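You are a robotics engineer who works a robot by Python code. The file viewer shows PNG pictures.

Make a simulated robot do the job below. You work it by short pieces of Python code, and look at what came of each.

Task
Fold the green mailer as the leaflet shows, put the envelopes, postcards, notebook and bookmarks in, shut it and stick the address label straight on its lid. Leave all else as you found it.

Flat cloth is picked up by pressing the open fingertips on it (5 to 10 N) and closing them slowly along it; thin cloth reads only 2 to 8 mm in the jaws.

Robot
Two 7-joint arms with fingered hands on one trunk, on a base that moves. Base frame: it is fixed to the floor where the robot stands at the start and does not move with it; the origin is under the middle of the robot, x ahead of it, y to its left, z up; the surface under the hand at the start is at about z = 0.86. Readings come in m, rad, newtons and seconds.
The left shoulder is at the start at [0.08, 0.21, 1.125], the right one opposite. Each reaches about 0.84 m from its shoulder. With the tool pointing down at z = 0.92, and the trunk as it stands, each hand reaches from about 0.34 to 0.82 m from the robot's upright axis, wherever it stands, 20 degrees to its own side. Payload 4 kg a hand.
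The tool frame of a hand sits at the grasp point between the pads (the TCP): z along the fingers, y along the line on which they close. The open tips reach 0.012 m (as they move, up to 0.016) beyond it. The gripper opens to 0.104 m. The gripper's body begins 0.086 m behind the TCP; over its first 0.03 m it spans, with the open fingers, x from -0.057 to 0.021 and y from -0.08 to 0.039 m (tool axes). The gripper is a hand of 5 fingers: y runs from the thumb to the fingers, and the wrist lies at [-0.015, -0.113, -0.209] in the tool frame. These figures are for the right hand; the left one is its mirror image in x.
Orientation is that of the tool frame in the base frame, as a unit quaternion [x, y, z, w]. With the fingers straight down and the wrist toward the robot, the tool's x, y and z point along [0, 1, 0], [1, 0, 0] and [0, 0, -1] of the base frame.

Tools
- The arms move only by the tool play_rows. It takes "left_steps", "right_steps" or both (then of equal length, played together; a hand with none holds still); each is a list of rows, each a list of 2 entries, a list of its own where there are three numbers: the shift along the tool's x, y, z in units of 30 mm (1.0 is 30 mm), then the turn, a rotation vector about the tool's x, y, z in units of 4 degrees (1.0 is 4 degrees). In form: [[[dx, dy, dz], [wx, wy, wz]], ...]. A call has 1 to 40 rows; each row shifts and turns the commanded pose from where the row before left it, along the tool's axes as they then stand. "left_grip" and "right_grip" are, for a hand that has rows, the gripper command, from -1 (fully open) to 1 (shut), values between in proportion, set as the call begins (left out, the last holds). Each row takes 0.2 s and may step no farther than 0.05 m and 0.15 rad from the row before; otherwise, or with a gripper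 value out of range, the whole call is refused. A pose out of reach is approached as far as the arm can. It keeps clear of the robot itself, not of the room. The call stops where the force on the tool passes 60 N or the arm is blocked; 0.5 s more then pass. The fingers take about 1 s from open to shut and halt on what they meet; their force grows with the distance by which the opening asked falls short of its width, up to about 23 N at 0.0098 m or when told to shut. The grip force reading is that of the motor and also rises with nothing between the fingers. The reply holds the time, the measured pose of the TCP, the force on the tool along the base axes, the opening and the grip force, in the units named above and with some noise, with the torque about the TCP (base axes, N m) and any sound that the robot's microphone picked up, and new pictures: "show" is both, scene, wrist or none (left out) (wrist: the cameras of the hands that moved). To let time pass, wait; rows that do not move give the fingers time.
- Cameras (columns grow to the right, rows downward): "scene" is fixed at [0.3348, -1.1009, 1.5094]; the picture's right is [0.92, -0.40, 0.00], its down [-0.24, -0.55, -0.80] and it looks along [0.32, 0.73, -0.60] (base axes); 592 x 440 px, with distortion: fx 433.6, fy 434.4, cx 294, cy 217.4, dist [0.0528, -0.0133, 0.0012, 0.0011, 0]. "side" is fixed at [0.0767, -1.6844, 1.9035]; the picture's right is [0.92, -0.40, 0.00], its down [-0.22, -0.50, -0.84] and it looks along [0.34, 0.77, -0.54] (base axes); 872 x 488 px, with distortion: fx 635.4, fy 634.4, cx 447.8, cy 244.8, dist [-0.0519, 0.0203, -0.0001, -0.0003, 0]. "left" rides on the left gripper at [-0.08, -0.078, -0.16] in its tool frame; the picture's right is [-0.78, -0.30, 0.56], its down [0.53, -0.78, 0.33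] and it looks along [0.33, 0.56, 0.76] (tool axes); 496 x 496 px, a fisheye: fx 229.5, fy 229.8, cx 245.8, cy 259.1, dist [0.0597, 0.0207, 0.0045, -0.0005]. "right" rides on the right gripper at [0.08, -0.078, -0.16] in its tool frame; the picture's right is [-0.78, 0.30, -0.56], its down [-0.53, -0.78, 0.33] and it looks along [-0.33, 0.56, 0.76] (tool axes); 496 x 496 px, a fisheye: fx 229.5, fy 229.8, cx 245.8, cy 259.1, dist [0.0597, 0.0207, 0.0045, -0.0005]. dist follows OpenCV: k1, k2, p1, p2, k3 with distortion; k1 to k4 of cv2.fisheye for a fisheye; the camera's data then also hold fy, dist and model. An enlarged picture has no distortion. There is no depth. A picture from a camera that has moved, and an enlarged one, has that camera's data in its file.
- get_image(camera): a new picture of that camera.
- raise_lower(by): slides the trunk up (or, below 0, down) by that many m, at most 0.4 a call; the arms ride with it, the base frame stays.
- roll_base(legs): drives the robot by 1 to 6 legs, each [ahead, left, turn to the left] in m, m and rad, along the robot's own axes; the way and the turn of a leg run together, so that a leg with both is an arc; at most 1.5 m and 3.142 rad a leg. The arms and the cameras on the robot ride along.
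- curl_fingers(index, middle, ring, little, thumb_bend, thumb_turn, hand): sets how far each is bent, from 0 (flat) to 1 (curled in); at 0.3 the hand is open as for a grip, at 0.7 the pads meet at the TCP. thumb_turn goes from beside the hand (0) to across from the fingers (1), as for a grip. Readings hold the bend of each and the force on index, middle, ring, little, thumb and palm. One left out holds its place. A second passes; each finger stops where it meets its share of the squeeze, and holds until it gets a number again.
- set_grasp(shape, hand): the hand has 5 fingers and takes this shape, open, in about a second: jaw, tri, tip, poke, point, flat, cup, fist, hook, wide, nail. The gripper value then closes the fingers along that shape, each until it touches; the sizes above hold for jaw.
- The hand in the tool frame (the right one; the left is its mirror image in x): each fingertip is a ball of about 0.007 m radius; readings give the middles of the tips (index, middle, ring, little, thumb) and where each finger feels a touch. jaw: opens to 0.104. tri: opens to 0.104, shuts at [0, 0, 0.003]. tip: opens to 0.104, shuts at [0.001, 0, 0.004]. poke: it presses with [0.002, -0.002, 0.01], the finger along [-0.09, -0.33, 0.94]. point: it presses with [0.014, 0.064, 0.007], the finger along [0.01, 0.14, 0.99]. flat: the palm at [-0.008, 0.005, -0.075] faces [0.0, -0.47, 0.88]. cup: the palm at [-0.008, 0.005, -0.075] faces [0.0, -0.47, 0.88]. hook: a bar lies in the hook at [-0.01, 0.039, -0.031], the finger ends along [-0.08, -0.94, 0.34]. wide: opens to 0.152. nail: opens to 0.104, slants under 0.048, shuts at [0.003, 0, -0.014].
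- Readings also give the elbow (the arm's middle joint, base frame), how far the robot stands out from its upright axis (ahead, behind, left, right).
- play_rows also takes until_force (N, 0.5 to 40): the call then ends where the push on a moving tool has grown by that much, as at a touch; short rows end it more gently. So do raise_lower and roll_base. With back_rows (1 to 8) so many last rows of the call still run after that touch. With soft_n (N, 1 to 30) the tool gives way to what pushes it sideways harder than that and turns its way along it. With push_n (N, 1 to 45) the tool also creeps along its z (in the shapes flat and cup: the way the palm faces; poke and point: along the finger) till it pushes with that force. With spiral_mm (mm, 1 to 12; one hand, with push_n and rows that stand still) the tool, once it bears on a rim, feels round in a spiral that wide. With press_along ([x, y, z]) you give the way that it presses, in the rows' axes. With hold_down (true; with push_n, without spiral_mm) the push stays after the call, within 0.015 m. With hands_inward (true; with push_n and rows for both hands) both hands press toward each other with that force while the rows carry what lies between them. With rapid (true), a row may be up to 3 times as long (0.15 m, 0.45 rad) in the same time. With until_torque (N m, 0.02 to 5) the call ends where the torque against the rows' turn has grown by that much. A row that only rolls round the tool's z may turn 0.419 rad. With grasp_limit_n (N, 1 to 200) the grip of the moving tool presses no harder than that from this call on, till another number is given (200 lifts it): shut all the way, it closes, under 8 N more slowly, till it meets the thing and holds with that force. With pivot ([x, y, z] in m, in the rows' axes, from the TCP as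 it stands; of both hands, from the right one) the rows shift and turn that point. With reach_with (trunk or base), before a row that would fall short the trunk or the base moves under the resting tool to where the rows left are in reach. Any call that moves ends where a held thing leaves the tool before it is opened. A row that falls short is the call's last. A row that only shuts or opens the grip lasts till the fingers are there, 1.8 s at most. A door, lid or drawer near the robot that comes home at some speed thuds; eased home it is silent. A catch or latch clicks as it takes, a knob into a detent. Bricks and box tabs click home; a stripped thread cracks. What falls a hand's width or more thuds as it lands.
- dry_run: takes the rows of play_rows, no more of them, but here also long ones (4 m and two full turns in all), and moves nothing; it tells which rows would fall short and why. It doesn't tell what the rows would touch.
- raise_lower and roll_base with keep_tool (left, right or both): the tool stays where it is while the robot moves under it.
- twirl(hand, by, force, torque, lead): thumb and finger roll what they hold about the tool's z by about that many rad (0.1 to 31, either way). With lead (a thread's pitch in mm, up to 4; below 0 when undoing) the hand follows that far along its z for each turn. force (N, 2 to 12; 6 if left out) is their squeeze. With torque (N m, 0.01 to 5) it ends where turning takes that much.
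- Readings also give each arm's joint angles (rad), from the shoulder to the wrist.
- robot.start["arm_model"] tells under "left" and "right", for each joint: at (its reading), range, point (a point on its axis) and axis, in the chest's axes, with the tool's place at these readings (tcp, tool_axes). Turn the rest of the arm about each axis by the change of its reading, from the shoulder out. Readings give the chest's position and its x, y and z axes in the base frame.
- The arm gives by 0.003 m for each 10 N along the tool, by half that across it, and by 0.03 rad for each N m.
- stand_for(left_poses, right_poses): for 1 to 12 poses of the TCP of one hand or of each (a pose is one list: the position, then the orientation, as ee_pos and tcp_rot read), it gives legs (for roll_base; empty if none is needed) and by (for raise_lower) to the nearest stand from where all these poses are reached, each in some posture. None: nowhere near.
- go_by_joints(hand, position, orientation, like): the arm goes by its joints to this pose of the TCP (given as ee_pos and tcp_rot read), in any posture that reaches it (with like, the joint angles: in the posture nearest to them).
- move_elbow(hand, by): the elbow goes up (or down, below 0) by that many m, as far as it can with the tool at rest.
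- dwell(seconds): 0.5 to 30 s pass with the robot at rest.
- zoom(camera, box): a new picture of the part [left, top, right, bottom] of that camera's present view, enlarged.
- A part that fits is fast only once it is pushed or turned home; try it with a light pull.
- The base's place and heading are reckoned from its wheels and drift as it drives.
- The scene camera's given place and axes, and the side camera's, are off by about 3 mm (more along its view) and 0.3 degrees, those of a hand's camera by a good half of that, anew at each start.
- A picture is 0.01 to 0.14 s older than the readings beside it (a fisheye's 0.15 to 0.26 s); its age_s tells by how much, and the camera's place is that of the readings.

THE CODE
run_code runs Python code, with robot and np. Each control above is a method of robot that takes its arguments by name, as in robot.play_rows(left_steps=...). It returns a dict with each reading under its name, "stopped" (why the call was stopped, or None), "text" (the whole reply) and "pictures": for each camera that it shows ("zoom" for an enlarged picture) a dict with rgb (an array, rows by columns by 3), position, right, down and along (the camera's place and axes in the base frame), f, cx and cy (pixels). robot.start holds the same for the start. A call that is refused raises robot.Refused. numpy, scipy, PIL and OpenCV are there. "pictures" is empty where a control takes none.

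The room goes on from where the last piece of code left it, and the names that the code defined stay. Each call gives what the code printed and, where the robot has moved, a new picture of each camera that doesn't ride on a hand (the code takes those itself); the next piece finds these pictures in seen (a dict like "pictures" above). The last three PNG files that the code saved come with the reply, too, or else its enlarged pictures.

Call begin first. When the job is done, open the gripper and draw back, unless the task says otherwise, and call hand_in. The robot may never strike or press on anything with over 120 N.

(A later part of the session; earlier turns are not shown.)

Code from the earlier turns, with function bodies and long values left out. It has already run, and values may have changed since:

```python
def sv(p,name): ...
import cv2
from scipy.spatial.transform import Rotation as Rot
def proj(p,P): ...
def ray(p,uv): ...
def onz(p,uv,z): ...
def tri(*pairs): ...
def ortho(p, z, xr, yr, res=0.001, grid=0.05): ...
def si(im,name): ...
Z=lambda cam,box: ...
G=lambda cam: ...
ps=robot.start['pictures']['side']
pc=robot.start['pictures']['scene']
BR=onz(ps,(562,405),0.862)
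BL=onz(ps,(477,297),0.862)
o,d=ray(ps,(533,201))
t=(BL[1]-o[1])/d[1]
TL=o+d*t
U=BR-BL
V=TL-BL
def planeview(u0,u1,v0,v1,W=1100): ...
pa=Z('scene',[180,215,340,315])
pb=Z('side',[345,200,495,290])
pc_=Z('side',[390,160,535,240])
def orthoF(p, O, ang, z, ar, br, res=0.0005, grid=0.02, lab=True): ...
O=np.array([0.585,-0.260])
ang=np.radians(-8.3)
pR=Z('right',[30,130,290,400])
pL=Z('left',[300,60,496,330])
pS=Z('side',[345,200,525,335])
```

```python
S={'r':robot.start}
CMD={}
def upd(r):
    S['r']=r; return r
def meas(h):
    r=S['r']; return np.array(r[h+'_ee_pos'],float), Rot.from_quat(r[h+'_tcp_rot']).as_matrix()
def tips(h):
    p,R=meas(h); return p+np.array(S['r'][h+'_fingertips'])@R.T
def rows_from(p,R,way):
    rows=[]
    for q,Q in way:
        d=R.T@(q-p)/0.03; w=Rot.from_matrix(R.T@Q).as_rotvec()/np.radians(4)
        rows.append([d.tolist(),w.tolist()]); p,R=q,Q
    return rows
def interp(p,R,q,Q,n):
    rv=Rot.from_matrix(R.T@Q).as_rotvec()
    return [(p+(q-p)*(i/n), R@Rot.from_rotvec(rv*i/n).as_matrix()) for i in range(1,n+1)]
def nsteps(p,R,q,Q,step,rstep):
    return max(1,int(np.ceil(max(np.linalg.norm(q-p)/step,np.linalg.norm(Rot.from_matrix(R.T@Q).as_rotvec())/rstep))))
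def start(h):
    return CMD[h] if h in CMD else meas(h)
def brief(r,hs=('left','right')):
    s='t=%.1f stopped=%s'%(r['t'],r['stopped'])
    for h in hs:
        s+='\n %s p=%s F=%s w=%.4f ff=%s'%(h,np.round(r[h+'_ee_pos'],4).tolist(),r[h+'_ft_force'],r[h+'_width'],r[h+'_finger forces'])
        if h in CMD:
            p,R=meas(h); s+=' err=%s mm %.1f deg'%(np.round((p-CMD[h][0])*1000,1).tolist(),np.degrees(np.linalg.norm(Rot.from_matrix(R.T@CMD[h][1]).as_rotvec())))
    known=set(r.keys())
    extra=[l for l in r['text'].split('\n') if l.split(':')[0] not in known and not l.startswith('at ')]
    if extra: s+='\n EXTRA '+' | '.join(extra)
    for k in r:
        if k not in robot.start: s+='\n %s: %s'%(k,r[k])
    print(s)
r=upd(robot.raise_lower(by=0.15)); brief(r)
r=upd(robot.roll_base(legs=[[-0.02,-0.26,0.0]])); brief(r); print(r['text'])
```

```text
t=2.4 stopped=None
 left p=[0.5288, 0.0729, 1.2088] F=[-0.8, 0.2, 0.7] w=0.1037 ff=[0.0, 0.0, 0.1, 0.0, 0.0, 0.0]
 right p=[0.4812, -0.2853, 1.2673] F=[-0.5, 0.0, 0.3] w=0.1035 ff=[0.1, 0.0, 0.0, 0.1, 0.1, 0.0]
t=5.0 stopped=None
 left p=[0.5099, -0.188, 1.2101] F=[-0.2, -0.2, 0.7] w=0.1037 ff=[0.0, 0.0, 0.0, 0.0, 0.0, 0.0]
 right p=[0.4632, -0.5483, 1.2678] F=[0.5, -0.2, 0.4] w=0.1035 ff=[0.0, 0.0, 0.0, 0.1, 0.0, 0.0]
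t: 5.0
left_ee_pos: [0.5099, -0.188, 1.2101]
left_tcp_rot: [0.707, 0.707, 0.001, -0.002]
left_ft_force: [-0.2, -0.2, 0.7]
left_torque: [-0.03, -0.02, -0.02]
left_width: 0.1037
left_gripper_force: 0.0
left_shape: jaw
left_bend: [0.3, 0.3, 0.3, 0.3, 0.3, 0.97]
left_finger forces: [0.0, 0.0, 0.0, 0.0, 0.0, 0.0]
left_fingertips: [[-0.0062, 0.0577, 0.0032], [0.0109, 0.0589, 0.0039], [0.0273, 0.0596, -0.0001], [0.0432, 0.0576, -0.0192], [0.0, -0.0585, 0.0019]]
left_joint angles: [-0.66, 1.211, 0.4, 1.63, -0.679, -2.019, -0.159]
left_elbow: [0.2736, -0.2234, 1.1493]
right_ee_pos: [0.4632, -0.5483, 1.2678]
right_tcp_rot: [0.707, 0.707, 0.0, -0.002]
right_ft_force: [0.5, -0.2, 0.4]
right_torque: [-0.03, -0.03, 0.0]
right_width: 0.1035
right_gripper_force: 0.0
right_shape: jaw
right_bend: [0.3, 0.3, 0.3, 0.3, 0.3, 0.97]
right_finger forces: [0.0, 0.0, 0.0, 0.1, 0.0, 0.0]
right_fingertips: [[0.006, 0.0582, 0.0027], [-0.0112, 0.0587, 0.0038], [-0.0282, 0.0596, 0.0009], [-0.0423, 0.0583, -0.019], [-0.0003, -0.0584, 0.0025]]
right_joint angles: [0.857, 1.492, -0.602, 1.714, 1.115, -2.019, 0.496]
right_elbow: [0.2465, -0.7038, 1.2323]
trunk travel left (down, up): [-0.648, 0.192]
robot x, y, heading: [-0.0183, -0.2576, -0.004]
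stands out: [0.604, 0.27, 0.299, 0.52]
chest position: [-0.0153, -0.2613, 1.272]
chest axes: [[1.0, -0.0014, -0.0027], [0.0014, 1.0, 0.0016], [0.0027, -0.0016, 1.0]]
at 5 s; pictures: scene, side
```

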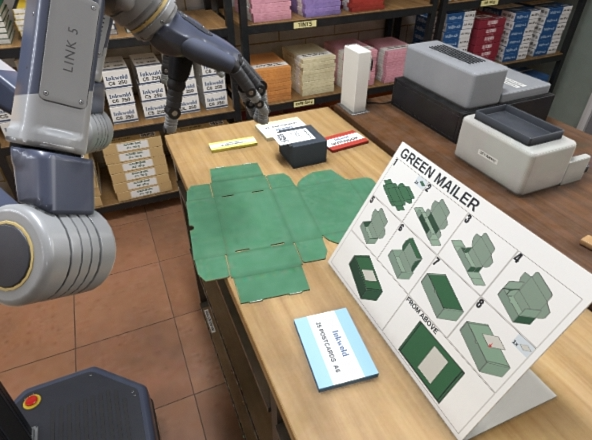

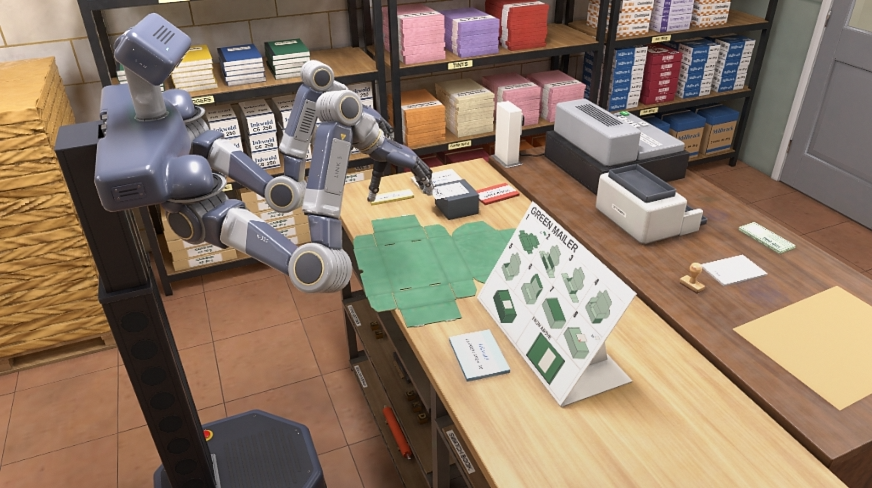

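```python
def hand_zoom(h,cam='scene',half=0.15,off=(0,-0.02,-0.07)):
    p,R=meas(h); c=p+R@np.array(off); pp=robot.start['pictures'][cam]
    uv=proj(pp,c); d=np.linalg.norm(c-pp['position']); hw=half/d*pp['f']
    H,W=pp['rgb'].shape[:2]
    b=[max(0,uv[0]-hw),max(0,uv[1]-hw*0.6),min(W,uv[0]+hw),min(H,uv[1]+hw*0.6)]
    return Z(cam,[int(x) for x in b])
ims=[]
for sh in ['flat','poke','point','nail','hook','tip']:
    r=upd(robot.set_grasp(shape=sh,hand='left'))
    print(sh,r['left_bend'],r['left_fingertips'],r['left_width'])
    ims.append(cv2.resize(hand_zoom('left','side',0.2)['rgb'],(654,366)))
si(np.vstack([np.hstack(ims[0:2]),np.hstack(ims[2:4]),np.hstack(ims[4:6])]),'a.png')
```

```text
flat [0.04, 0.04, 0.06, 0.05, 0.34, 0.18] [[-0.0114, 0.0922, -0.021], [0.0108, 0.1009, -0.0137], [0.0323, 0.0927, -0.0182], [0.0531, 0.072, -0.0328], [-0.0468, 0.0525, -0.0435]] 0.0964
poke [0.67, 0.92, 0.91, 0.93, 1.0, 0.92] [[-0.0014, 0.0047, 0.0038], [0.0095, -0.0035, -0.0448], [0.0251, -0.0067, -0.049], [0.0368, -0.0093, -0.056], [-0.0121, -0.0005, -0.0373]] 0.0
point [0.27, 0.97, 0.96, 0.95, 0.97, 0.59] [[-0.0144, 0.0656, -0.002], [0.0097, -0.0081, -0.0523], [0.0243, -0.0105, -0.0569], [0.037, -0.01, -0.0605], [-0.0176, 0.0328, -0.0268]] 0.0
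nail [0.31, 0.93, 0.95, 0.97, 0.34, 0.96] [[0.0, 0.0577, 0.0029], [0.0088, -0.0047, -0.0482], [0.0248, -0.0075, -0.0557], [0.0361, -0.0097, -0.0622], [-0.0019, -0.0552, 0.0029]] 0.0968
hook [0.58, 0.51, 0.54, 0.61, 0.33, 0.16] [[-0.008, 0.0333, -0.0156], [0.0099, 0.0378, -0.0103], [0.0276, 0.0338, -0.0141], [0.0471, 0.026, -0.028], [-0.0501, 0.0494, -0.0426]] 0.04
tip [0.3, 0.91, 0.92, 0.93, 0.32, 0.91] [[-0.0016, 0.0584, 0.0019], [0.0092, -0.0028, -0.0451], [0.0266, -0.0063, -0.0512], [0.0373, -0.0095, -0.0571], [-0.0069, -0.0531, 0.004]] 0.0998
at 12 s; pictures: scene, side, a.png
```

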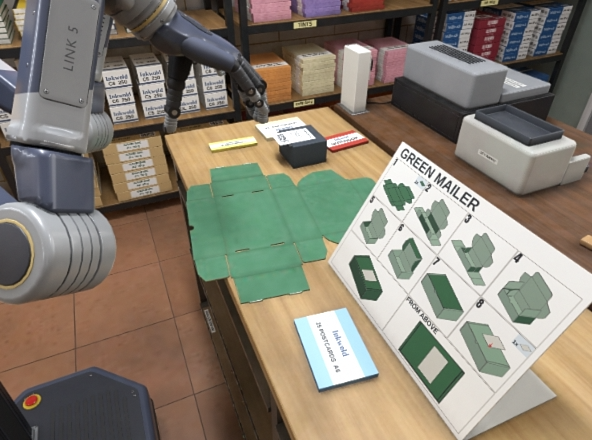

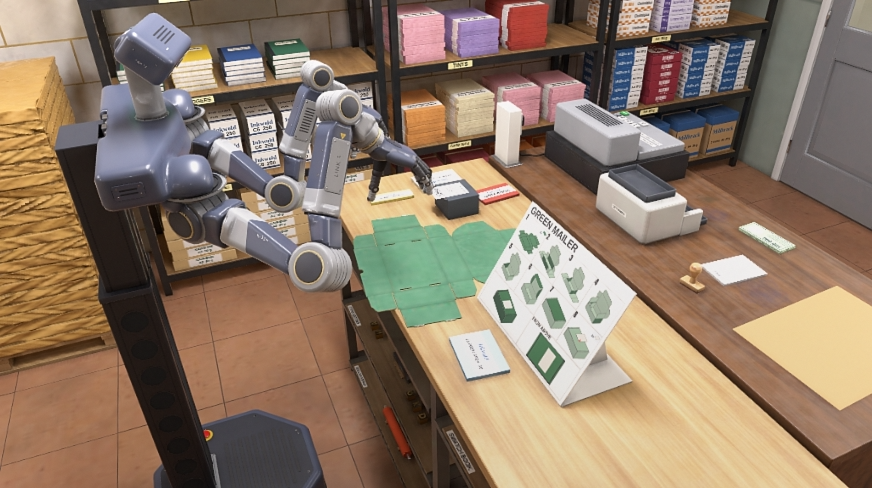

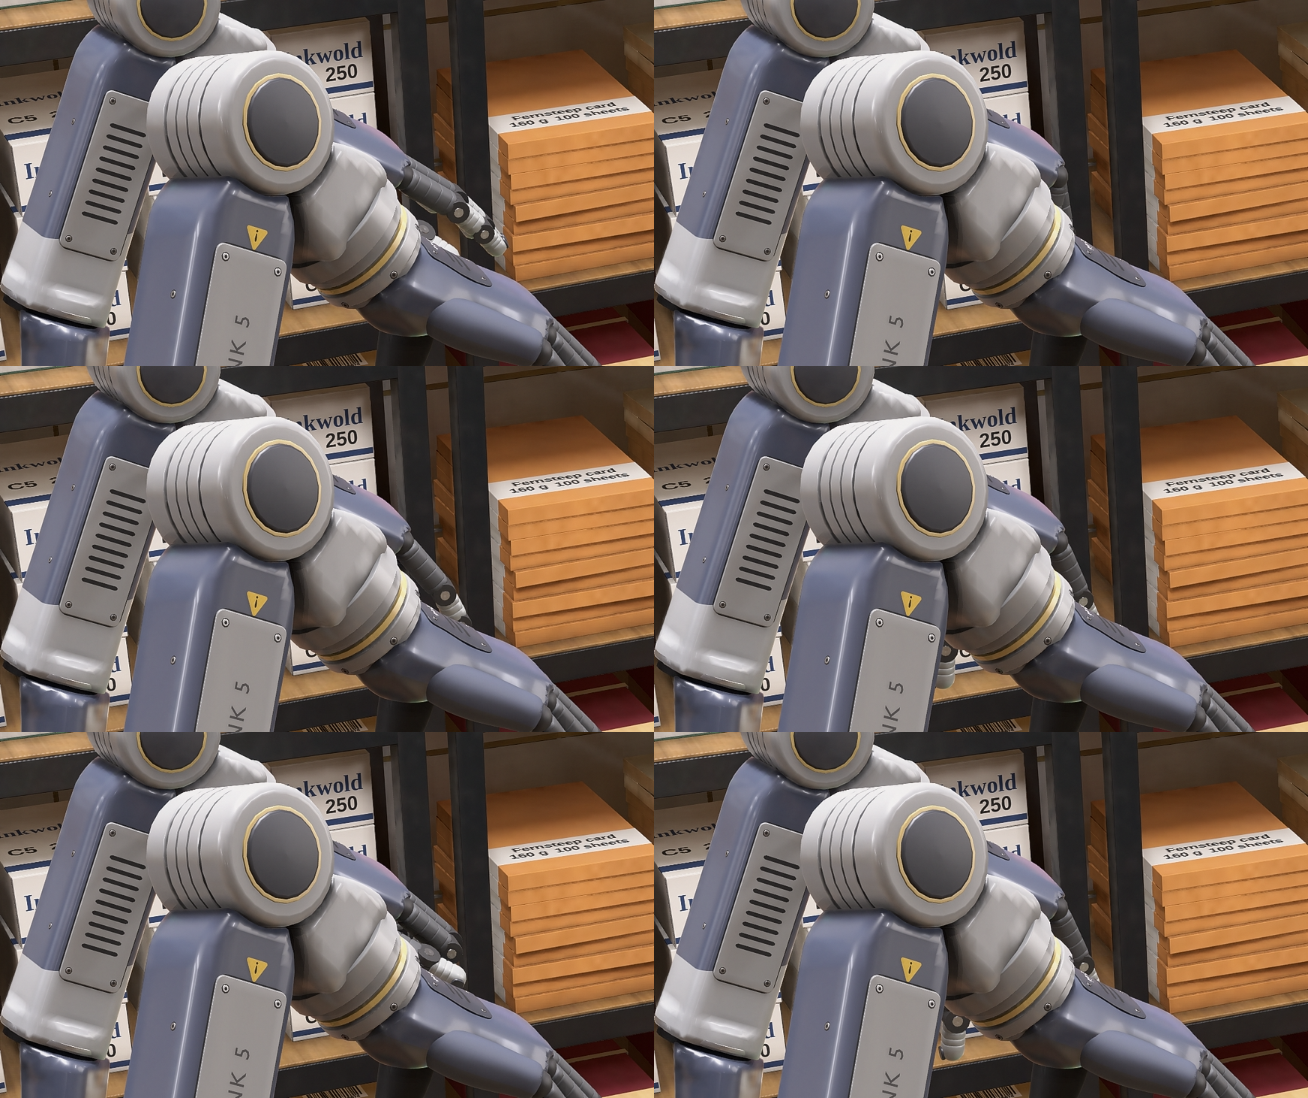

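```python
from scipy.optimize import least_squares
AM=robot.start['arm_model']
def chest():
    r=S['r']; return np.array(r['chest position']), np.array(r['chest axes']).T
def fk(h,q,ch=None):
    m=AM[h]; R=np.eye(3); t=np.zeros(3); pts=[]
    for i in range(7):
        a=np.array(m['axis'][i]); a=a/np.linalg.norm(a); p=np.array(m['point'][i])
        pts.append(R@p+t)
        Ri=Rot.from_rotvec(a*(q[i]-m['at'][i])).as_matrix()
        t=t+R@(p-Ri@p); R=R@Ri
    p=R@np.array(m['tcp'])+t; T=R@np.array(m['tool_axes']).T
    c,C=ch if ch is not None else chest()
    return c+C@p, C@T, np.array([c+C@x for x in pts])
for h in ['left','right']:
    p,T,pts=fk(h,S['r'][h+'_joint angles']); print(p-meas(h)[0], np.round(T-meas(h)[1],3).max(), pts[3],S['r'][h+'_elbow']); print((pts-p)@T)
def ik(h,p,R,q0,ch=None,wq=0.02,qref=None):
    rg=np.array(AM[h]['range']); lo=rg[:,0]+0.03; hi=rg[:,1]-0.03
    q0=np.clip(q0,lo+1e-4,hi-1e-4); qr=q0 if qref is None else qref
    def f(q):
        a,T,_=fk(h,q,ch); return np.r_[(a-p)*10,Rot.from_matrix(T.T@R).as_rotvec()*2,(q-qr)*wq]
    s=least_squares(f,q0,bounds=(lo,hi)); e=f(s.x)
    return s.x,np.linalg.norm(e[:3])/10,np.linalg.norm(e[3:6])/2
R0=np.array([[0,1,0],[1,0,0],[0,0,-1.]]).T
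def Rz(d): return Rot.from_euler('z',d,degrees=True).as_matrix()
def Ry(d): return Rot.from_euler('y',d,degrees=True).as_matrix()
def Rx(d): return Rot.from_euler('x',d,degrees=True).as_matrix()
def ori(yaw=0,pitch=0,roll=0):
    # yaw about world z; pitch>0 swings the fingers forward (hand more level); roll about the heading
    return Rz(yaw)@Rx(roll)@Ry(-pitch)@R0
def sols(h,p,R,n=14,ch=None):
    rg=np.array(AM[h]['range']); out=[]; rs=np.random.RandomState(0)
    for i in range(n):
        q0=rg[:,0]+(rg[:,1]-rg[:,0])*(0.15+0.7*rs.rand(7))
        q,e,er=ik(h,np.array(p),R,q0,ch,wq=0.005)
        if e<0.002 and er<0.02:
            pts=fk(h,q,ch)[2]; out.append((q,pts[3],np.min(np.minimum(q-rg[:,0],rg[:,1]-q))))
    return sorted(out,key=lambda x:-x[2])
for s in sols('left',[0.6,-0.2,0.87],ori(-45)): print(np.round(s[0],2),np.round(s[1],2),round(s[2],2))
print(ori(0,30))
```

```text
[-0.00307374 -0.00145009  0.00172724] 0.003 [ 0.27357056 -0.22546199  1.14993374] [0.2736, -0.2234, 1.1493]
[[ 0.13545671 -0.44494135 -0.1313555 ]
 [ 0.13532476 -0.44496987 -0.06135398]
 [ 0.08364208 -0.37841877 -0.0297995 ]
 [-0.03911353 -0.23309428  0.06129516]
 [-0.01403043 -0.20520277 -0.02928651]
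 [ 0.015088   -0.11344508 -0.20919344]
 [ 0.01507134 -0.07127314 -0.15331905]]
[-0.0040875  -0.00069874  0.00166112] 0.003 [ 0.24761025 -0.70338887  1.23280941] [0.2465, -0.7038, 1.2323]
[[ 0.07493012 -0.39746178 -0.07257945]
 [ 0.07470745 -0.39747659 -0.00257805]
 [ 0.00697127 -0.33862114  0.00429625]
 [-0.1576339  -0.21082226  0.03679502]
 [-0.10247964 -0.18939255 -0.04135865]
 [-0.01499318 -0.11345811 -0.2092973 ]
 [-0.01501256 -0.07130887 -0.15330596]]
[ 0.16  0.74 -0.57  0.98  0.69 -1.07 -0.55] [ 0.25 -0.01  1.04] 0.94
[ 0.01  0.7  -0.27  0.98  0.54 -1.13 -0.64] [ 0.24 -0.04  1.03] 0.88
[-0.02  0.7  -0.21  0.98  0.51 -1.14 -0.66] [ 0.24 -0.05  1.03] 0.87
[-0.06  0.69 -0.13  0.98  0.48 -1.15 -0.68] [ 0.24 -0.06  1.03] 0.86
[-0.13  0.69  0.01  0.98  0.41 -1.17 -0.73] [ 0.24 -0.07  1.03] 0.84
[-0.21  0.7   0.18  0.98  0.33 -1.19 -0.79] [ 0.23 -0.09  1.03] 0.82
[-0.63  0.98  1.27  0.98 -0.31 -1.19 -1.23] [ 0.25 -0.21  1.1 ] 0.81
[-0.37  0.73  0.5   0.98  0.16 -1.22 -0.9 ] [ 0.23 -0.13  1.04] 0.79
[-0.4   0.75  0.57  0.98  0.12 -1.22 -0.92] [ 0.23 -0.14  1.04] 0.79
[-0.5   0.8   0.8   0.98 -0.   -1.23 -1.02] [ 0.24 -0.16  1.05] 0.78
[ 0.19  1.57 -2.5   0.98 -0.32  0.25  2.35] [0.35 0.02 1.29] 0.06
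[-0.42  1.58  2.54  0.98  1.82  0.72  1.38] [ 0.33 -0.18  1.29] 0.03
[-0.63  0.97  1.27  0.98  2.83  1.19  1.91] [ 0.25 -0.21  1.1 ] 0.03
[[ 0.         0.8660254  0.5      ]
 [ 1.         0.         0.       ]
 [ 0.         0.5       -0.8660254]]
at 12 s; pictures: none, as the robot has not moved
```

```python
def expand(h,way,step,rstep):
    p,R=start(h); out=[]
    for q,Q in way:
        q=np.array(q,float); Q=R if Q is None else Q
        out+=interp(p,R,q,Q,nsteps(p,R,q,Q,step,rstep)); p,R=q,Q
    return out
def resample(h,seq,n):
    if len(seq)==n: return seq
    full=[start(h)]+seq; out=[]
    for i in range(1,n+1):
        u=i*len(seq)/n; k=min(int(u),len(seq)-1); f=u-k
        (p,R),(q,Q)=full[k],full[k+1]
        out.append((p+(q-p)*f,R@Rot.from_rotvec(Rot.from_matrix(R.T@Q).as_rotvec()*f).as_matrix()))
    return out
def go(left=None,right=None,step=0.025,rstep=0.1,quiet=False,dry=False,hold=0,**kw):
    W={}
    for h,w in (('left',left),('right',right)):
        if w is None: continue
        if isinstance(w,tuple): w=[w]
        W[h]=expand(h,w,step,rstep)
    n=max(len(v) for v in W.values())
    for h in W: W[h]=resample(h,W[h],n); W[h]+= [W[h][-1]]*hold
    n+=hold
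    if dry:
        a={}
        for h in W:
            seq=W[h] if n<=40 else resample(h,W[h],40)
            a[h+'_steps']=rows_from(*start(h),seq)
        print(robot.dry_run(**a)['text']); return
    for i in range(0,n,40):
        a={h+'_steps':rows_from(*start(h),W[h][i:i+40]) for h in W}
        r=upd(robot.play_rows(**a,**kw))
        for h in W:
            tgt=W[h][i:i+40][-1]
            if r['stopped'] is None and np.linalg.norm(meas(h)[0]-tgt[0])<0.012 and 'push_n' not in kw and 'soft_n' not in kw: CMD[h]=tgt
            else: CMD.pop(h,None)
        if r['stopped'] is not None: break
    if not quiet or r['stopped']: brief(r,list(W))
    return r
def shape(h,s):
    r=upd(robot.set_grasp(shape=s,hand=h)); return r
def curl(h,**k):
    r=upd(robot.curl_fingers(hand=h,**k)); return r
def dwell(s=0.5): return upd(robot.dwell(seconds=s))
shape('left','jaw')
go(left=([0.62,-0.12,1.02],ori(0)),right=([0.46,-0.50,1.02],ori(20,10)),dry=True)
r=go(left=([0.62,-0.12,1.02],ori(0)),right=([0.46,-0.50,1.02],ori(20,10)))
print(r['text'])
```

```text
every row is in reach
left fingertips at the last pose, as now bent (base frame): [[0.676, -0.126, 1.017], [0.674, -0.109, 1.017], [0.674, -0.092, 1.02], [0.671, -0.076, 1.037], [0.56, -0.12, 1.02]]
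right fingertips at the last pose, as now bent (base frame): [[0.511, -0.475, 1.028], [0.517, -0.49, 1.027], [0.523, -0.507, 1.031], [0.523, -0.523, 1.049], [0.404, -0.52, 1.008]]
t=16.3 stopped=None
 left p=[0.6204, -0.1205, 1.0227] F=[0.2, 0.5, 0.4] w=0.0976 ff=[0.0, 0.0, 0.0, 0.0, 0.1, 0.1] err=[0.4, -0.5, 2.7] mm 0.1 deg
 right p=[0.4587, -0.4999, 1.0212] F=[0.2, -0.7, -0.7] w=0.1037 ff=[0.0, 0.0, 0.0, 0.0, 0.0, 0.0] err=[-1.3, 0.1, 1.2] mm 0.4 deg
 left joints allow a turn about the tool's z of: [1.745, -1.745]
 right joints allow a turn about the tool's z of: [1.222, -3.316]
t: 16.3
left_ee_pos: [0.6204, -0.1205, 1.0227]
left_tcp_rot: [0.707, 0.707, 0.0, 0.001]
left_ft_force: [0.2, 0.5, 0.4]
left_torque: [0.0, 0.0, -0.01]
left_width: 0.0976
left_gripper_force: 0.0
left_shape: jaw
left_bend: [0.31, 0.3, 0.3, 0.3, 0.34, 0.97]
left_finger forces: [0.0, 0.0, 0.0, 0.0, 0.1, 0.1]
left_fingertips: [[-0.0058, 0.0562, 0.003], [0.0112, 0.0593, 0.0035], [0.0278, 0.0603, -0.0002], [0.0424, 0.0566, -0.0195], [-0.0005, -0.06, 0.0004]]
left_joint angles: [-0.541, 0.935, 0.716, 1.337, -0.476, -1.41, -0.229]
left_elbow: [0.2529, -0.1812, 1.0825]
right_ee_pos: [0.4587, -0.4999, 1.0212]
right_tcp_rot: [0.574, 0.814, 0.072, 0.051]
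right_ft_force: [0.2, -0.7, -0.7]
right_torque: [0.0, -0.01, 0.0]
right_width: 0.1037
right_gripper_force: 0.2
right_shape: jaw
right_bend: [0.3, 0.3, 0.3, 0.3, 0.3, 0.97]
right_finger forces: [0.0, 0.0, 0.0, 0.0, 0.0, 0.0]
right_fingertips: [[0.006, 0.0582, 0.0027], [-0.0112, 0.0587, 0.0038], [-0.0282, 0.0596, 0.0009], [-0.0423, 0.0583, -0.019], [-0.0003, -0.0584, 0.0025]]
right_joint angles: [1.323, 0.721, -1.264, 2.028, 0.817, -1.281, 0.005]
right_elbow: [0.0903, -0.6633, 1.0424]
left joints allow a turn about the tool's z of: [1.745, -1.745]
right joints allow a turn about the tool's z of: [1.222, -3.316]
trunk travel left (down, up): [-0.648, 0.192]
robot x, y, heading: [-0.0183, -0.2575, -0.004]
stands out: [0.714, 0.27, 0.297, 0.476]
chest position: [-0.0153, -0.2615, 1.2725]
chest axes: [[1.0, -0.0013, -0.0025], [0.0013, 1.0, 0.0009], [0.0025, -0.0009, 1.0]]
at 16 s; pictures: scene, side
```

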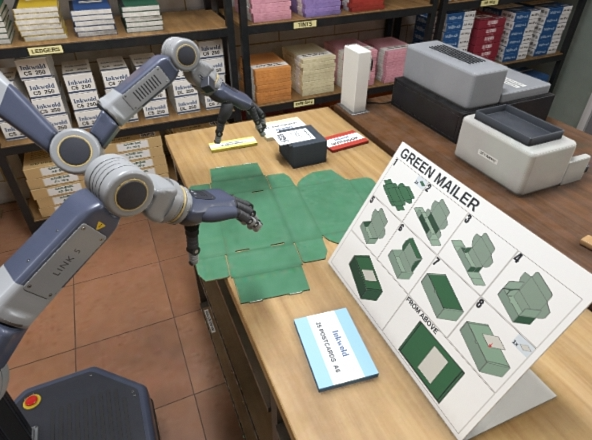

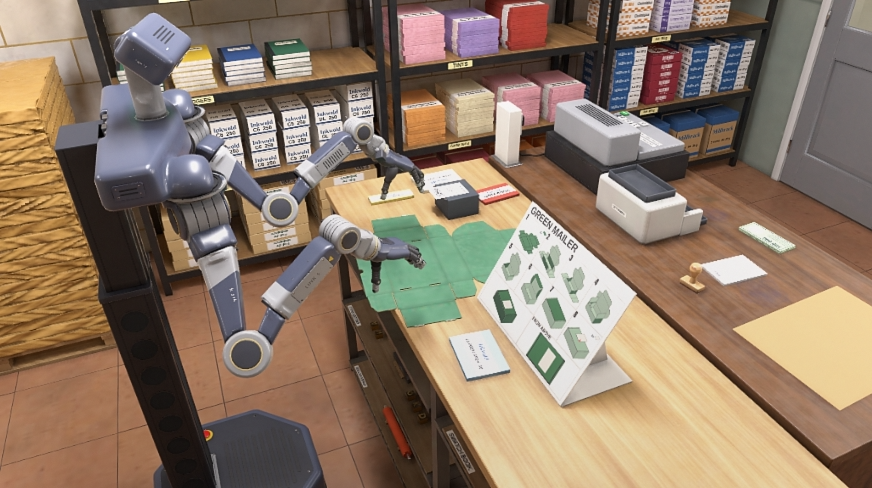

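```python
def toolview(h,cam='scene',x=0.0):
    pz=hand_zoom(h,cam,0.22,(0,-0.03,-0.09)); p,R=meas(h)
    ys=np.arange(-0.18,0.14,0.0006); zs=np.arange(-0.24,0.03,0.0006); Y,Zz=np.meshgrid(ys,zs)
    P=p+x*R[:,0]+Y[...,None]*R[:,1]+Zz[...,None]*R[:,2]; uv=proj(pz,P).astype(np.float32)
    im=np.ascontiguousarray(cv2.remap(pz['rgb'],uv[...,0],uv[...,1],cv2.INTER_CUBIC))
    for y in np.arange(-0.16,0.13,0.02):
        for z in np.arange(-0.22,0.03,0.02):
            cv2.circle(im,(int((y+0.18)/0.0006),int((z+0.24)/0.0006)),3 if abs(y)+abs(z)<1e-6 else 1,(255,0,0),-1)
    for t in S['r'][h+'_fingertips']: cv2.circle(im,(int((t[1]+0.18)/0.0006),int((t[2]+0.24)/0.0006)),2,(0,255,0),-1)
    return im
go(left=([0.62,-0.20,1.05],ori(-20,0,-30)),hold=2)
ims=[toolview('left')]
for sh in ['flat','poke','point','nail']:
    shape('left',sh); r=dwell(1); print(sh,r['left_bend'],r['left_fingertips'],r['left_width']); ims.append(toolview('left'))
curl('left',index=0,middle=1,ring=1,little=1,thumb_bend=1,thumb_turn=0.6); r=dwell(1); print(r['left_bend'],r['left_fingertips']); ims.append(toolview('left'))
si(np.vstack([np.hstack(ims[0:3]),np.hstack(ims[3:6])]),'a.png')
```

```text
t=20.4 stopped=None
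 left p=[0.6193, -0.1999, 1.0524] F=[-0.6, -0.3, -0.2] w=0.0976 ff=[0.0, 0.0, 0.1, 0.0, 0.1, 0.2] err=[-0.7, 0.1, 2.4] mm 0.4 deg
 left_mean force: [-0.06, -0.02, 0.43]
 right_mean force: [-0.17, 0.21, -0.07]
 left joints allow a turn about the tool's z of: [1.047, -1.92]
flat [0.01, 0.0, 0.0, 0.04, 0.7, 0.0] [[-0.0114, 0.0932, -0.021], [0.011, 0.1063, -0.0206], [0.0331, 0.0967, -0.0248], [0.0535, 0.0726, -0.0327], [-0.0407, 0.0561, -0.047]] 0.0
poke [0.71, 0.93, 0.95, 0.96, 1.0, 1.0] [[-0.0023, 0.0009, 0.0037], [0.0088, -0.004, -0.0472], [0.0249, -0.0067, -0.0554], [0.0372, -0.0089, -0.0619], [-0.0061, -0.0026, -0.0404]] 0.0
point [0.29, 1.0, 1.0, 1.0, 0.99, 0.87] [[-0.014, 0.0588, 0.0028], [0.0094, -0.007, -0.0578], [0.0251, -0.0101, -0.0629], [0.0366, -0.01, -0.0661], [-0.0182, 0.0306, -0.0269]] 0.0
nail [0.3, 0.93, 0.95, 0.96, 0.33, 0.97] [[-0.0006, 0.0583, 0.0026], [0.0097, -0.0039, -0.0472], [0.0246, -0.0078, -0.0562], [0.0372, -0.0083, -0.0621], [-0.0003, -0.0604, 0.0018]] 0.099
[0.13, 1.0, 1.0, 1.0, 1.0, 0.83] [[-0.0103, 0.0812, -0.0079], [0.009, -0.0074, -0.0573], [0.0239, -0.0091, -0.0618], [0.0356, -0.0089, -0.0666], [-0.0215, 0.0355, -0.0342]]
at 31 s; pictures: scene, side, a.png
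```

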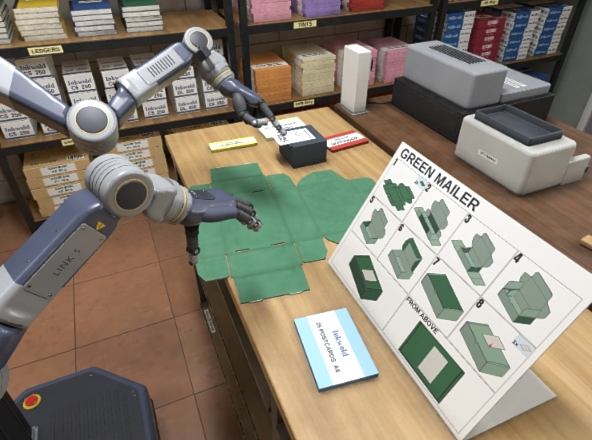

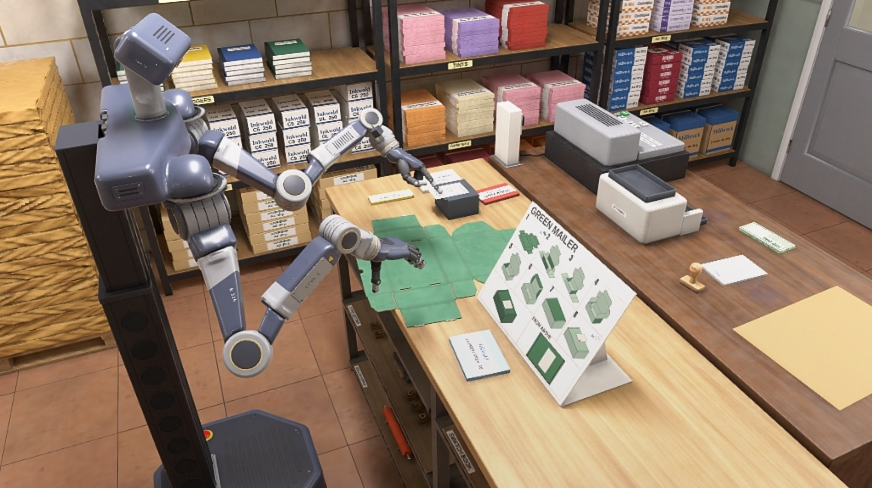

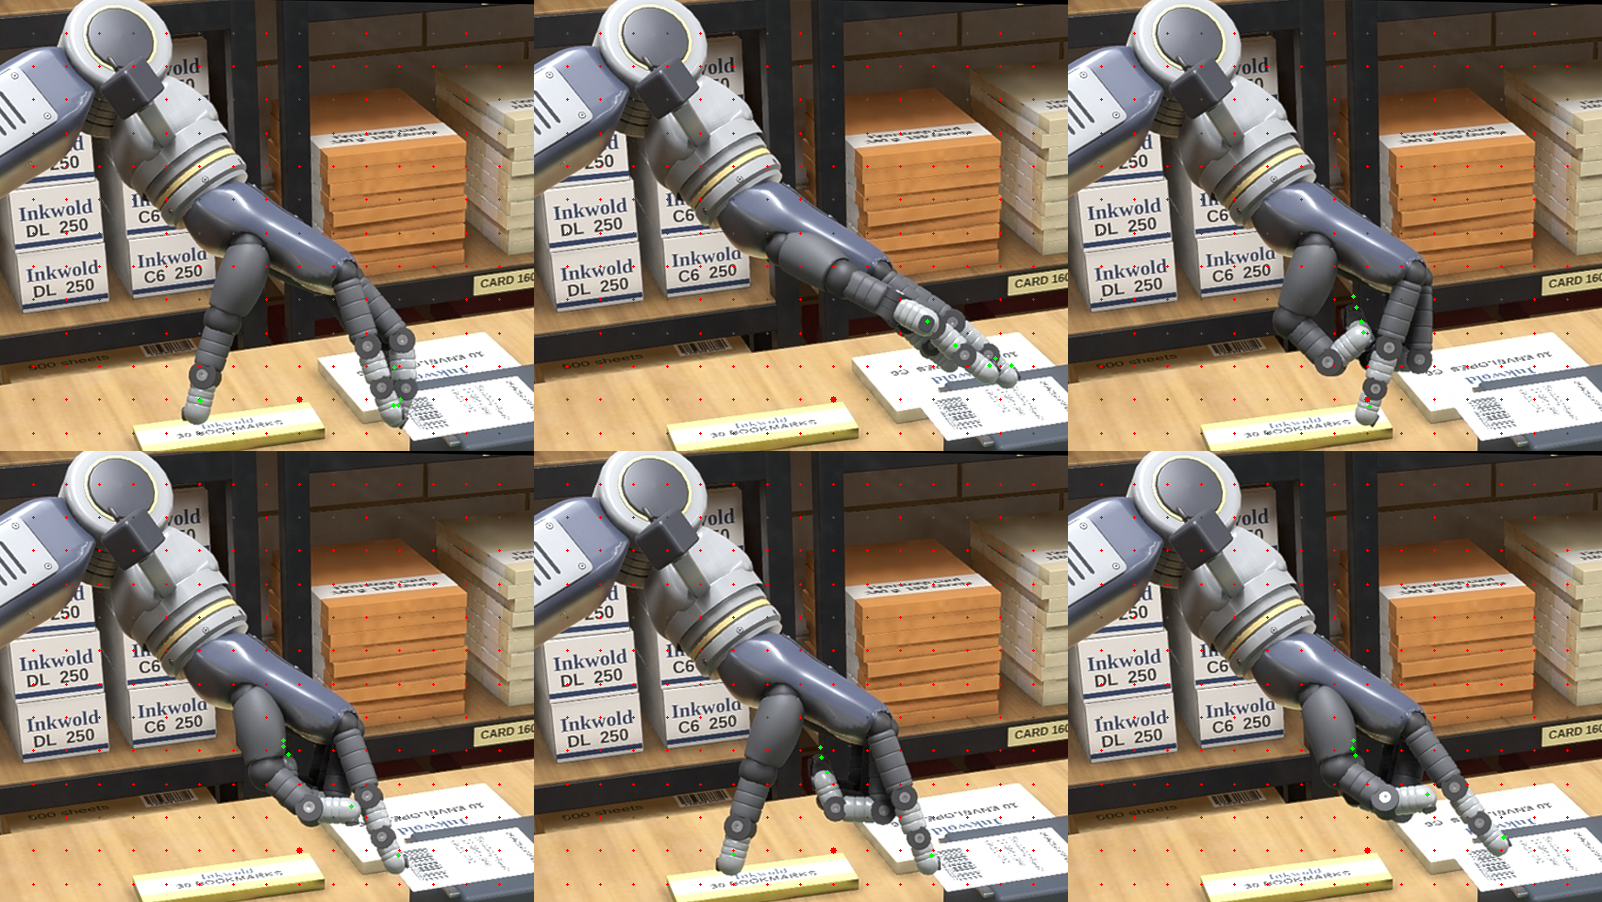

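```python
shape('left','jaw'); CMD.clear()
go(left=([0.63,-0.25,0.98],ori(-8.3)),hold=2)
pl=G('left'); pr=G('right')
def ZP(cam,pts,m=10):
    p=G(cam) if cam in('left','right') else robot.start['pictures'][cam]
    uv=proj(p,np.array(pts)); H,W=p['rgb'].shape[:2]
    b=[max(0,uv[:,0].min()-m),max(0,uv[:,1].min()-m),min(W,uv[:,0].max()+m),min(H,uv[:,1].max()+m)]
    return Z(cam,[int(x) for x in b])
si(orthoF(pl,O,ang,0.862,(-0.17,0.2),(-0.3,0.3),0.0006),'a.png')
si(orthoF(pr,O,ang,0.862,(-0.17,0.2),(-0.3,0.3),0.0006),'b.png')
```

```text
t=33.9 stopped=None
 left p=[0.6298, -0.2509, 0.9806] F=[0.1, 0.1, 1.1] w=0.0987 ff=[0.1, 0.1, 0.1, 0.1, 0.1, 0.0] err=[-0.2, -0.9, 0.6] mm 0.2 deg
 left_mean force: [0.22, 0.25, -0.52]
 right_mean force: [0.24, 0.09, 0.45]
 left joints allow a turn about the tool's z of: [1.396, -1.222]
at 34 s; pictures: scene, side, a.png, b.png
```

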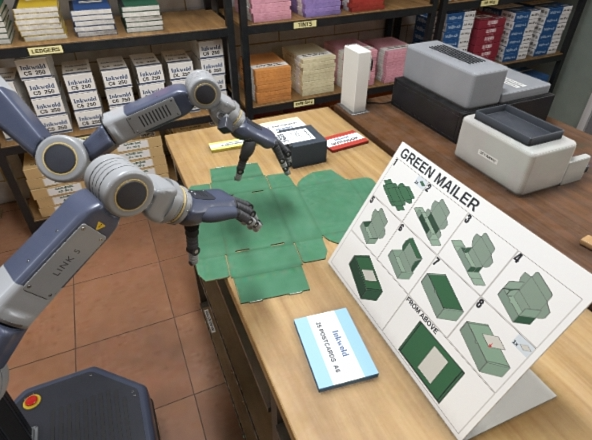

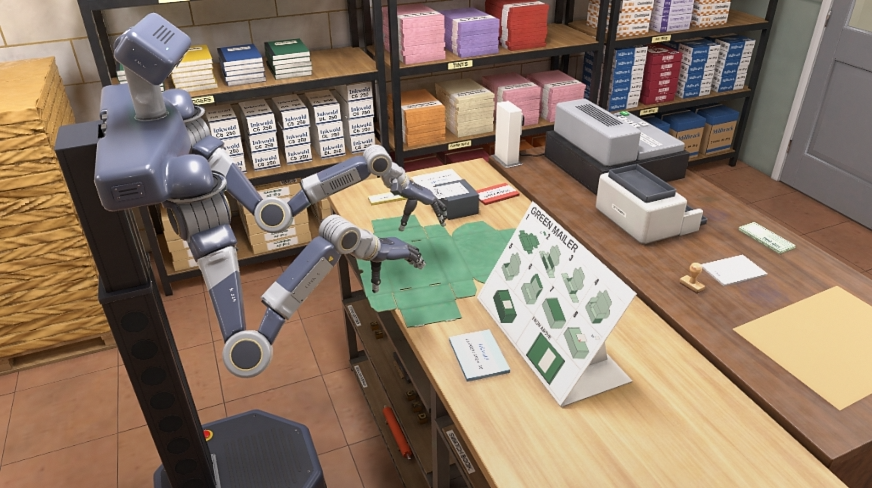

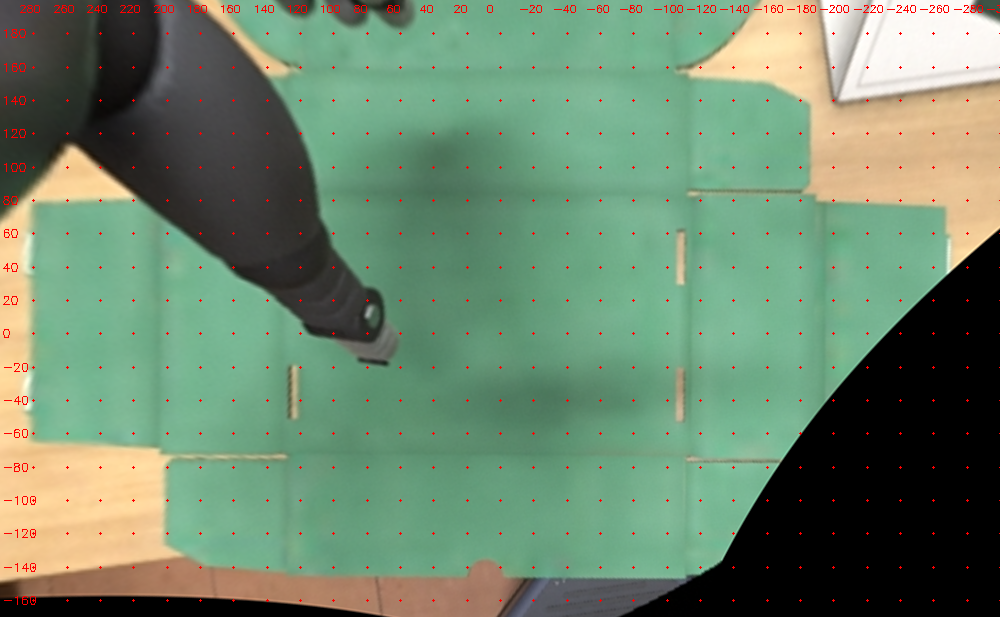

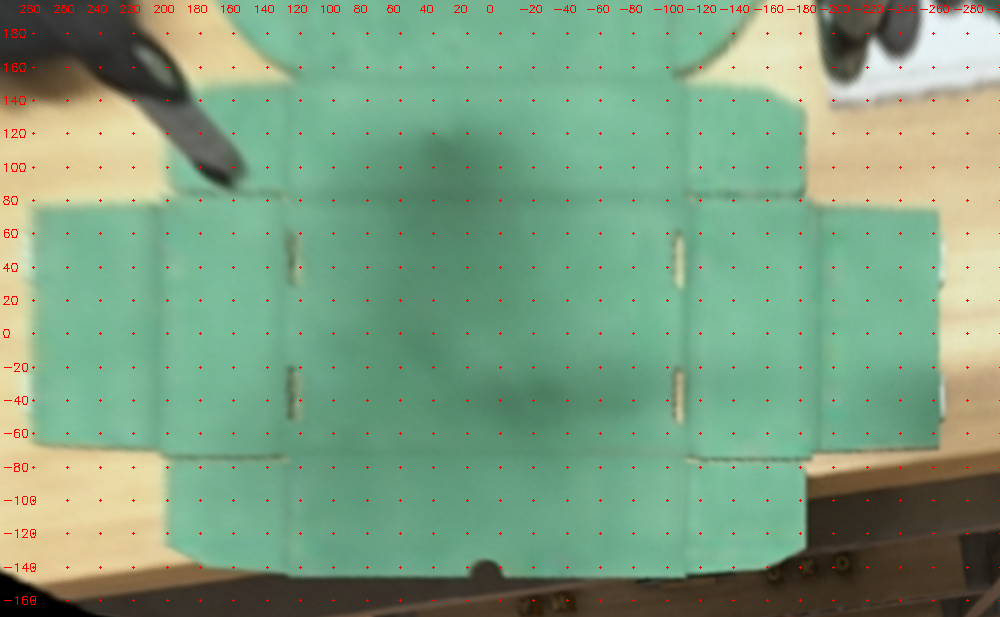

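```python
Ob=np.array([0.5913,-0.2518]); ab=-8.5
def B(a,b,z=0.0): 
    c,s=np.cos(np.radians(ab)),np.sin(np.radians(ab))
    return np.array([Ob[0]+(a*c-b*s)/1000,Ob[1]+(a*s+b*c)/1000,ZT+z/1000])
ZT=0.860
go(left=(B(55,-5,30),ori(ab)))
r=go(left=(B(55,-5,5),ori(ab)),step=0.002,until_force=3)
print(tips('left'))
r=dwell(0.5); brief(r)
```

```text
t=35.2 stopped=None
 left p=[0.6449, -0.2654, 0.8901] F=[-0.5, 0.8, -1.2] w=0.0987 ff=[0.0, 0.0, 0.0, 0.1, 0.0, 0.1] err=[-0.1, -0.5, 0.1] mm 0.5 deg
 left joints allow a turn about the tool's z of: [1.047, -0.873]
t=37.9 stopped=stopped in row 11 (left hand): the force on the tool changed by as much as was asked; the commanded pose now lies on the row's line, as far along as the tool got
 left p=[0.6455, -0.266, 0.8751] F=[0.0, -0.8, 1.7] w=0.0991 ff=[0.0, 1.7, 0.0, 0.0, 0.0, 0.0]
 left_touch: [None, [0.0094, 0.0623, 0.0119], None, None, None]
 left joints allow a turn about the tool's z of: [1.047, -0.873]
 stopped in row 11 (left hand): the force on the tool changed by as much as was asked; the commanded pose now lies on the row's line, as far along as the tool got
[[ 0.70109222 -0.28056073  0.87218958]
 [ 0.70592923 -0.26398516  0.87185208]
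 [ 0.7092976  -0.24768988  0.87581161]
 [ 0.70519185 -0.23249791  0.89215502]
 [ 0.58634092 -0.25729868  0.87351878]]
t=38.4 stopped=None
 left p=[0.6453, -0.2659, 0.875] F=[0.0, -1.0, 2.9] w=0.0991 ff=[0.0, 2.1, 0.0, 0.1, 0.0, 0.1]
 right p=[0.4586, -0.5002, 1.0211] F=[0.4, 0.3, -1.5] w=0.1037 ff=[0.1, 0.0, 0.1, 0.0, 0.0, 0.0]
 left_mean force: [-0.17, -0.82, 2.54]
 left_touch: [None, [0.0102, 0.0616, 0.0121], None, None, None]
 right_mean force: [-0.07, 0.57, 0.17]
at 38 s; pictures: scene, side
```

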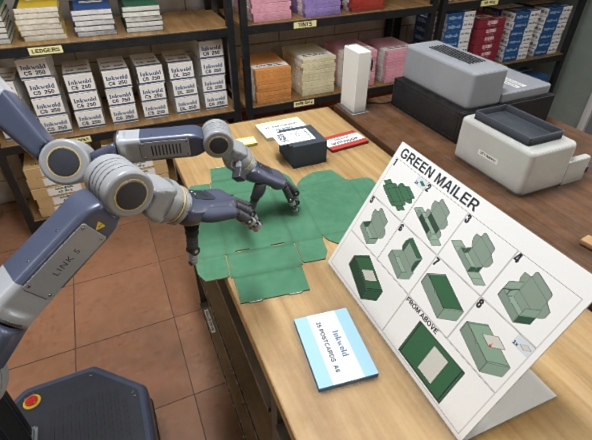

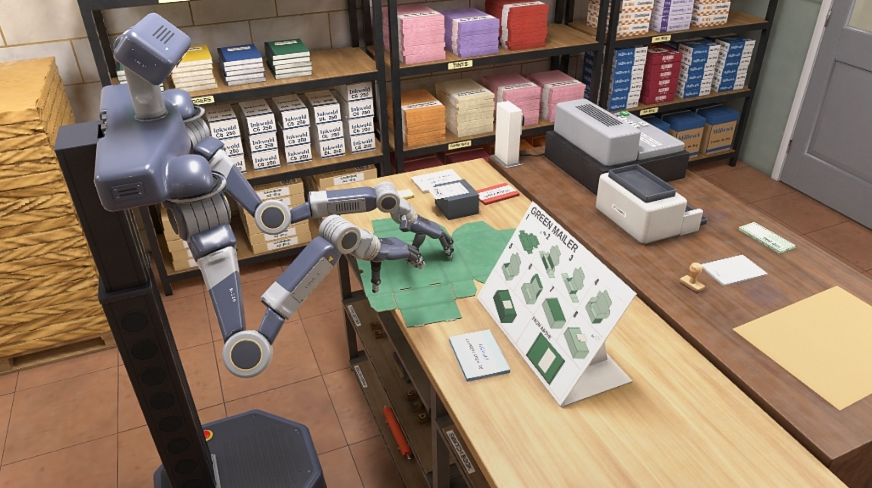

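```python
p,R=meas('left')
r=go(left=(p+[0,0,-0.002],ori(ab,-1)),step=0.001,hold=3)
r=go(left=(meas('left')[0],ori(ab,-1)),hold=3,push_n=8)
```

```text
t=39.6 stopped=None
 left p=[0.6459, -0.2663, 0.8754] F=[-0.5, 0.3, 5.4] w=0.1035 ff=[0.0, 5.4, 0.1, 0.0, 0.1, 0.0] err=[0.6, -0.4, 2.4] mm 0.5 deg
 left_mean force: [-1.13, 0.69, 5.24]
 left_touch: [None, [0.0087, 0.0614, 0.0108], None, None, None]
 right_mean force: [0.17, 0.25, -0.02]
 left joints allow a turn about the tool's z of: [1.047, -0.873]
t=40.8 stopped=None
 left p=[0.6466, -0.2661, 0.875] F=[-2.1, 0.4, 7.7] w=0.1037 ff=[0.0, 7.8, 0.0, 0.0, 0.1, 0.0]
 left_mean force: [-1.88, 0.44, 7.01]
 left_touch: [None, [0.0086, 0.0609, 0.0125], None, None, None]
 right_mean force: [-0.31, -0.03, -0.08]
 left joints allow a turn about the tool's z of: [1.047, -0.873]
at 41 s; pictures: scene, side
```

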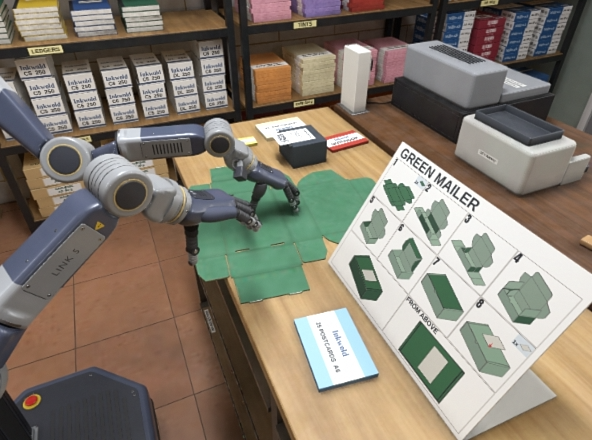

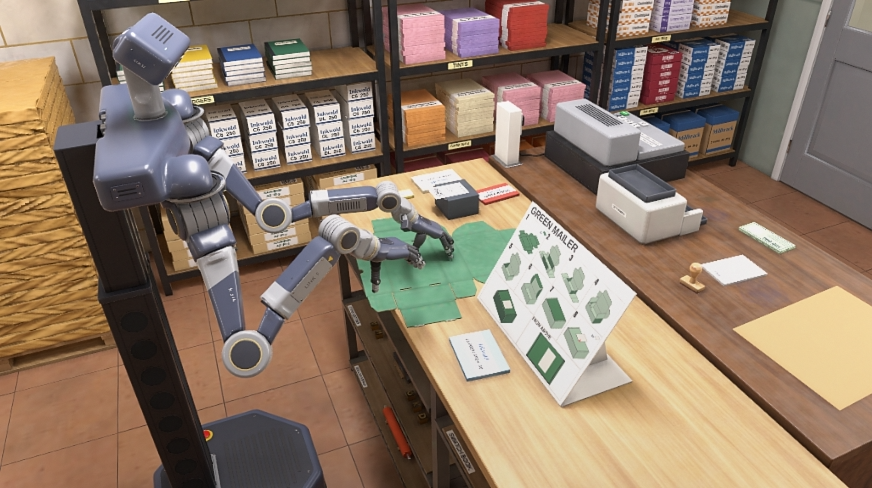

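```python
print(tips('left'))
p,R=meas('left')
r=go(left=(p+[0,0,-0.001],ori(ab,1.5)),step=0.001,rstep=0.015,hold=3,push_n=8); print(tips('left'))
```

```text
[[ 0.70219296 -0.28056204  0.87164561]
 [ 0.70700284 -0.2639777   0.87135416]
 [ 0.71037355 -0.24769624  0.87536817]
 [ 0.70635559 -0.23258811  0.8918108 ]
 [ 0.58741867 -0.25748146  0.87385915]]
t=42.5 stopped=None
 left p=[0.6455, -0.2673, 0.8728] F=[-2.6, 1.1, 8.7] w=0.0983 ff=[0.0, 7.9, 0.1, 0.0, 0.6, 0.0]
 left_mean force: [-2.66, 1.16, 7.88]
 left_touch: [None, [0.0091, 0.0613, 0.0123], None, None, [0.0009, -0.0606, 0.0088]]
 right_mean force: [0.12, 0.2, -0.12]
 left joints allow a turn about the tool's z of: [1.047, -0.873]
[[ 0.70105688 -0.28216924  0.87097838]
 [ 0.70599235 -0.2656207   0.87076162]
 [ 0.70937214 -0.24934996  0.87481132]
 [ 0.70443998 -0.23265293  0.89127591]
 [ 0.58674948 -0.25901776  0.86895928]]
at 42 s; pictures: scene, side
```

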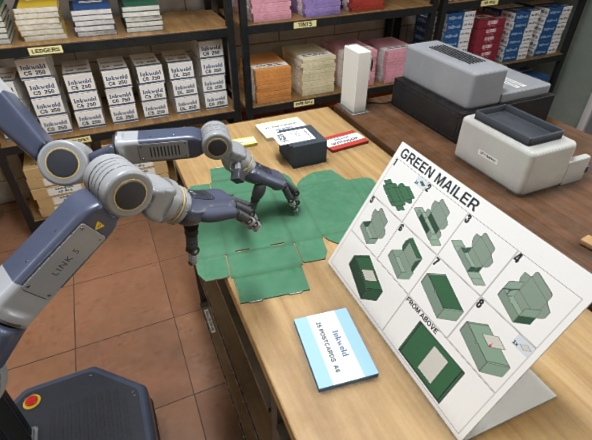

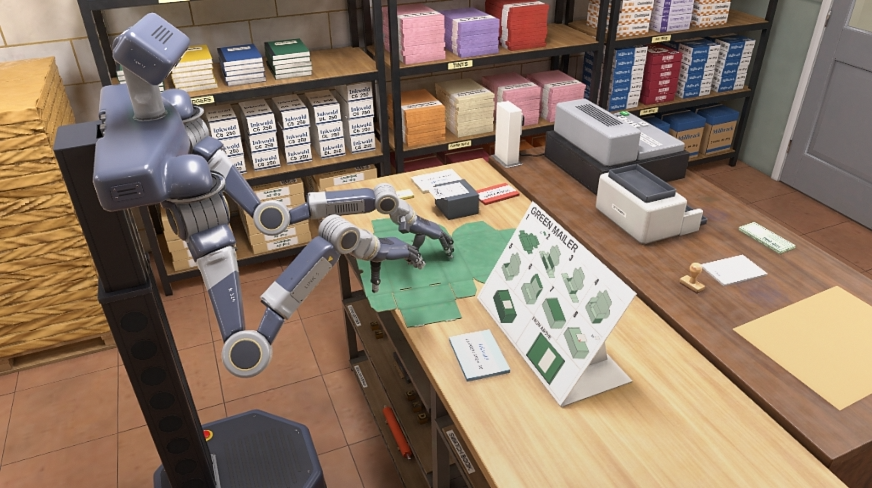

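```python
p,R=meas('left')
r=go(left=(p,R@Rot.from_rotvec([0,0,0]).as_matrix()),hold=1,push_n=8,quiet=True)
p,R=meas('left'); R1=Rz(ab)@Ry(-0.8)@Rz(-ab)@R
r=go(left=(p,R1),rstep=0.01,hold=2,push_n=8)
p,R=meas('left'); On=np.array([0.523,-0.265])
q=np.r_[On,0]+Rz(8.5)@(p-np.r_[Ob,0])
r=go(left=(q,Rz(8.5)@R),step=0.004,hold=1,push_n=8)
```

```text
t=44.4 stopped=None
 left p=[0.6453, -0.2649, 0.8716] F=[-1.2, 0.4, 7.4] w=0.0960 ff=[0.0, 2.6, 0.1, 0.0, 4.7, 0.1]
 left_mean force: [-1.34, 0.62, 7.35]
 left_touch: [None, [0.0088, 0.065, 0.0109], None, None, [-0.002, -0.0624, 0.0081]]
 right_mean force: [-0.1, -0.37, -0.12]
 left joints allow a turn about the tool's z of: [1.047, -0.873]
t=48.4 stopped=None
 left p=[0.5802, -0.272, 0.873] F=[3.3, -0.7, 8.1] w=0.0940 ff=[0.0, 1.2, 0.0, 0.0, 6.8, 0.1]
 left_touch: [None, [0.0105, 0.0627, 0.0113], None, None, [-0.004, -0.0597, 0.0092]]
 left joints allow a turn about the tool's z of: [1.745, -1.222]
at 48 s; pictures: scene, side
```

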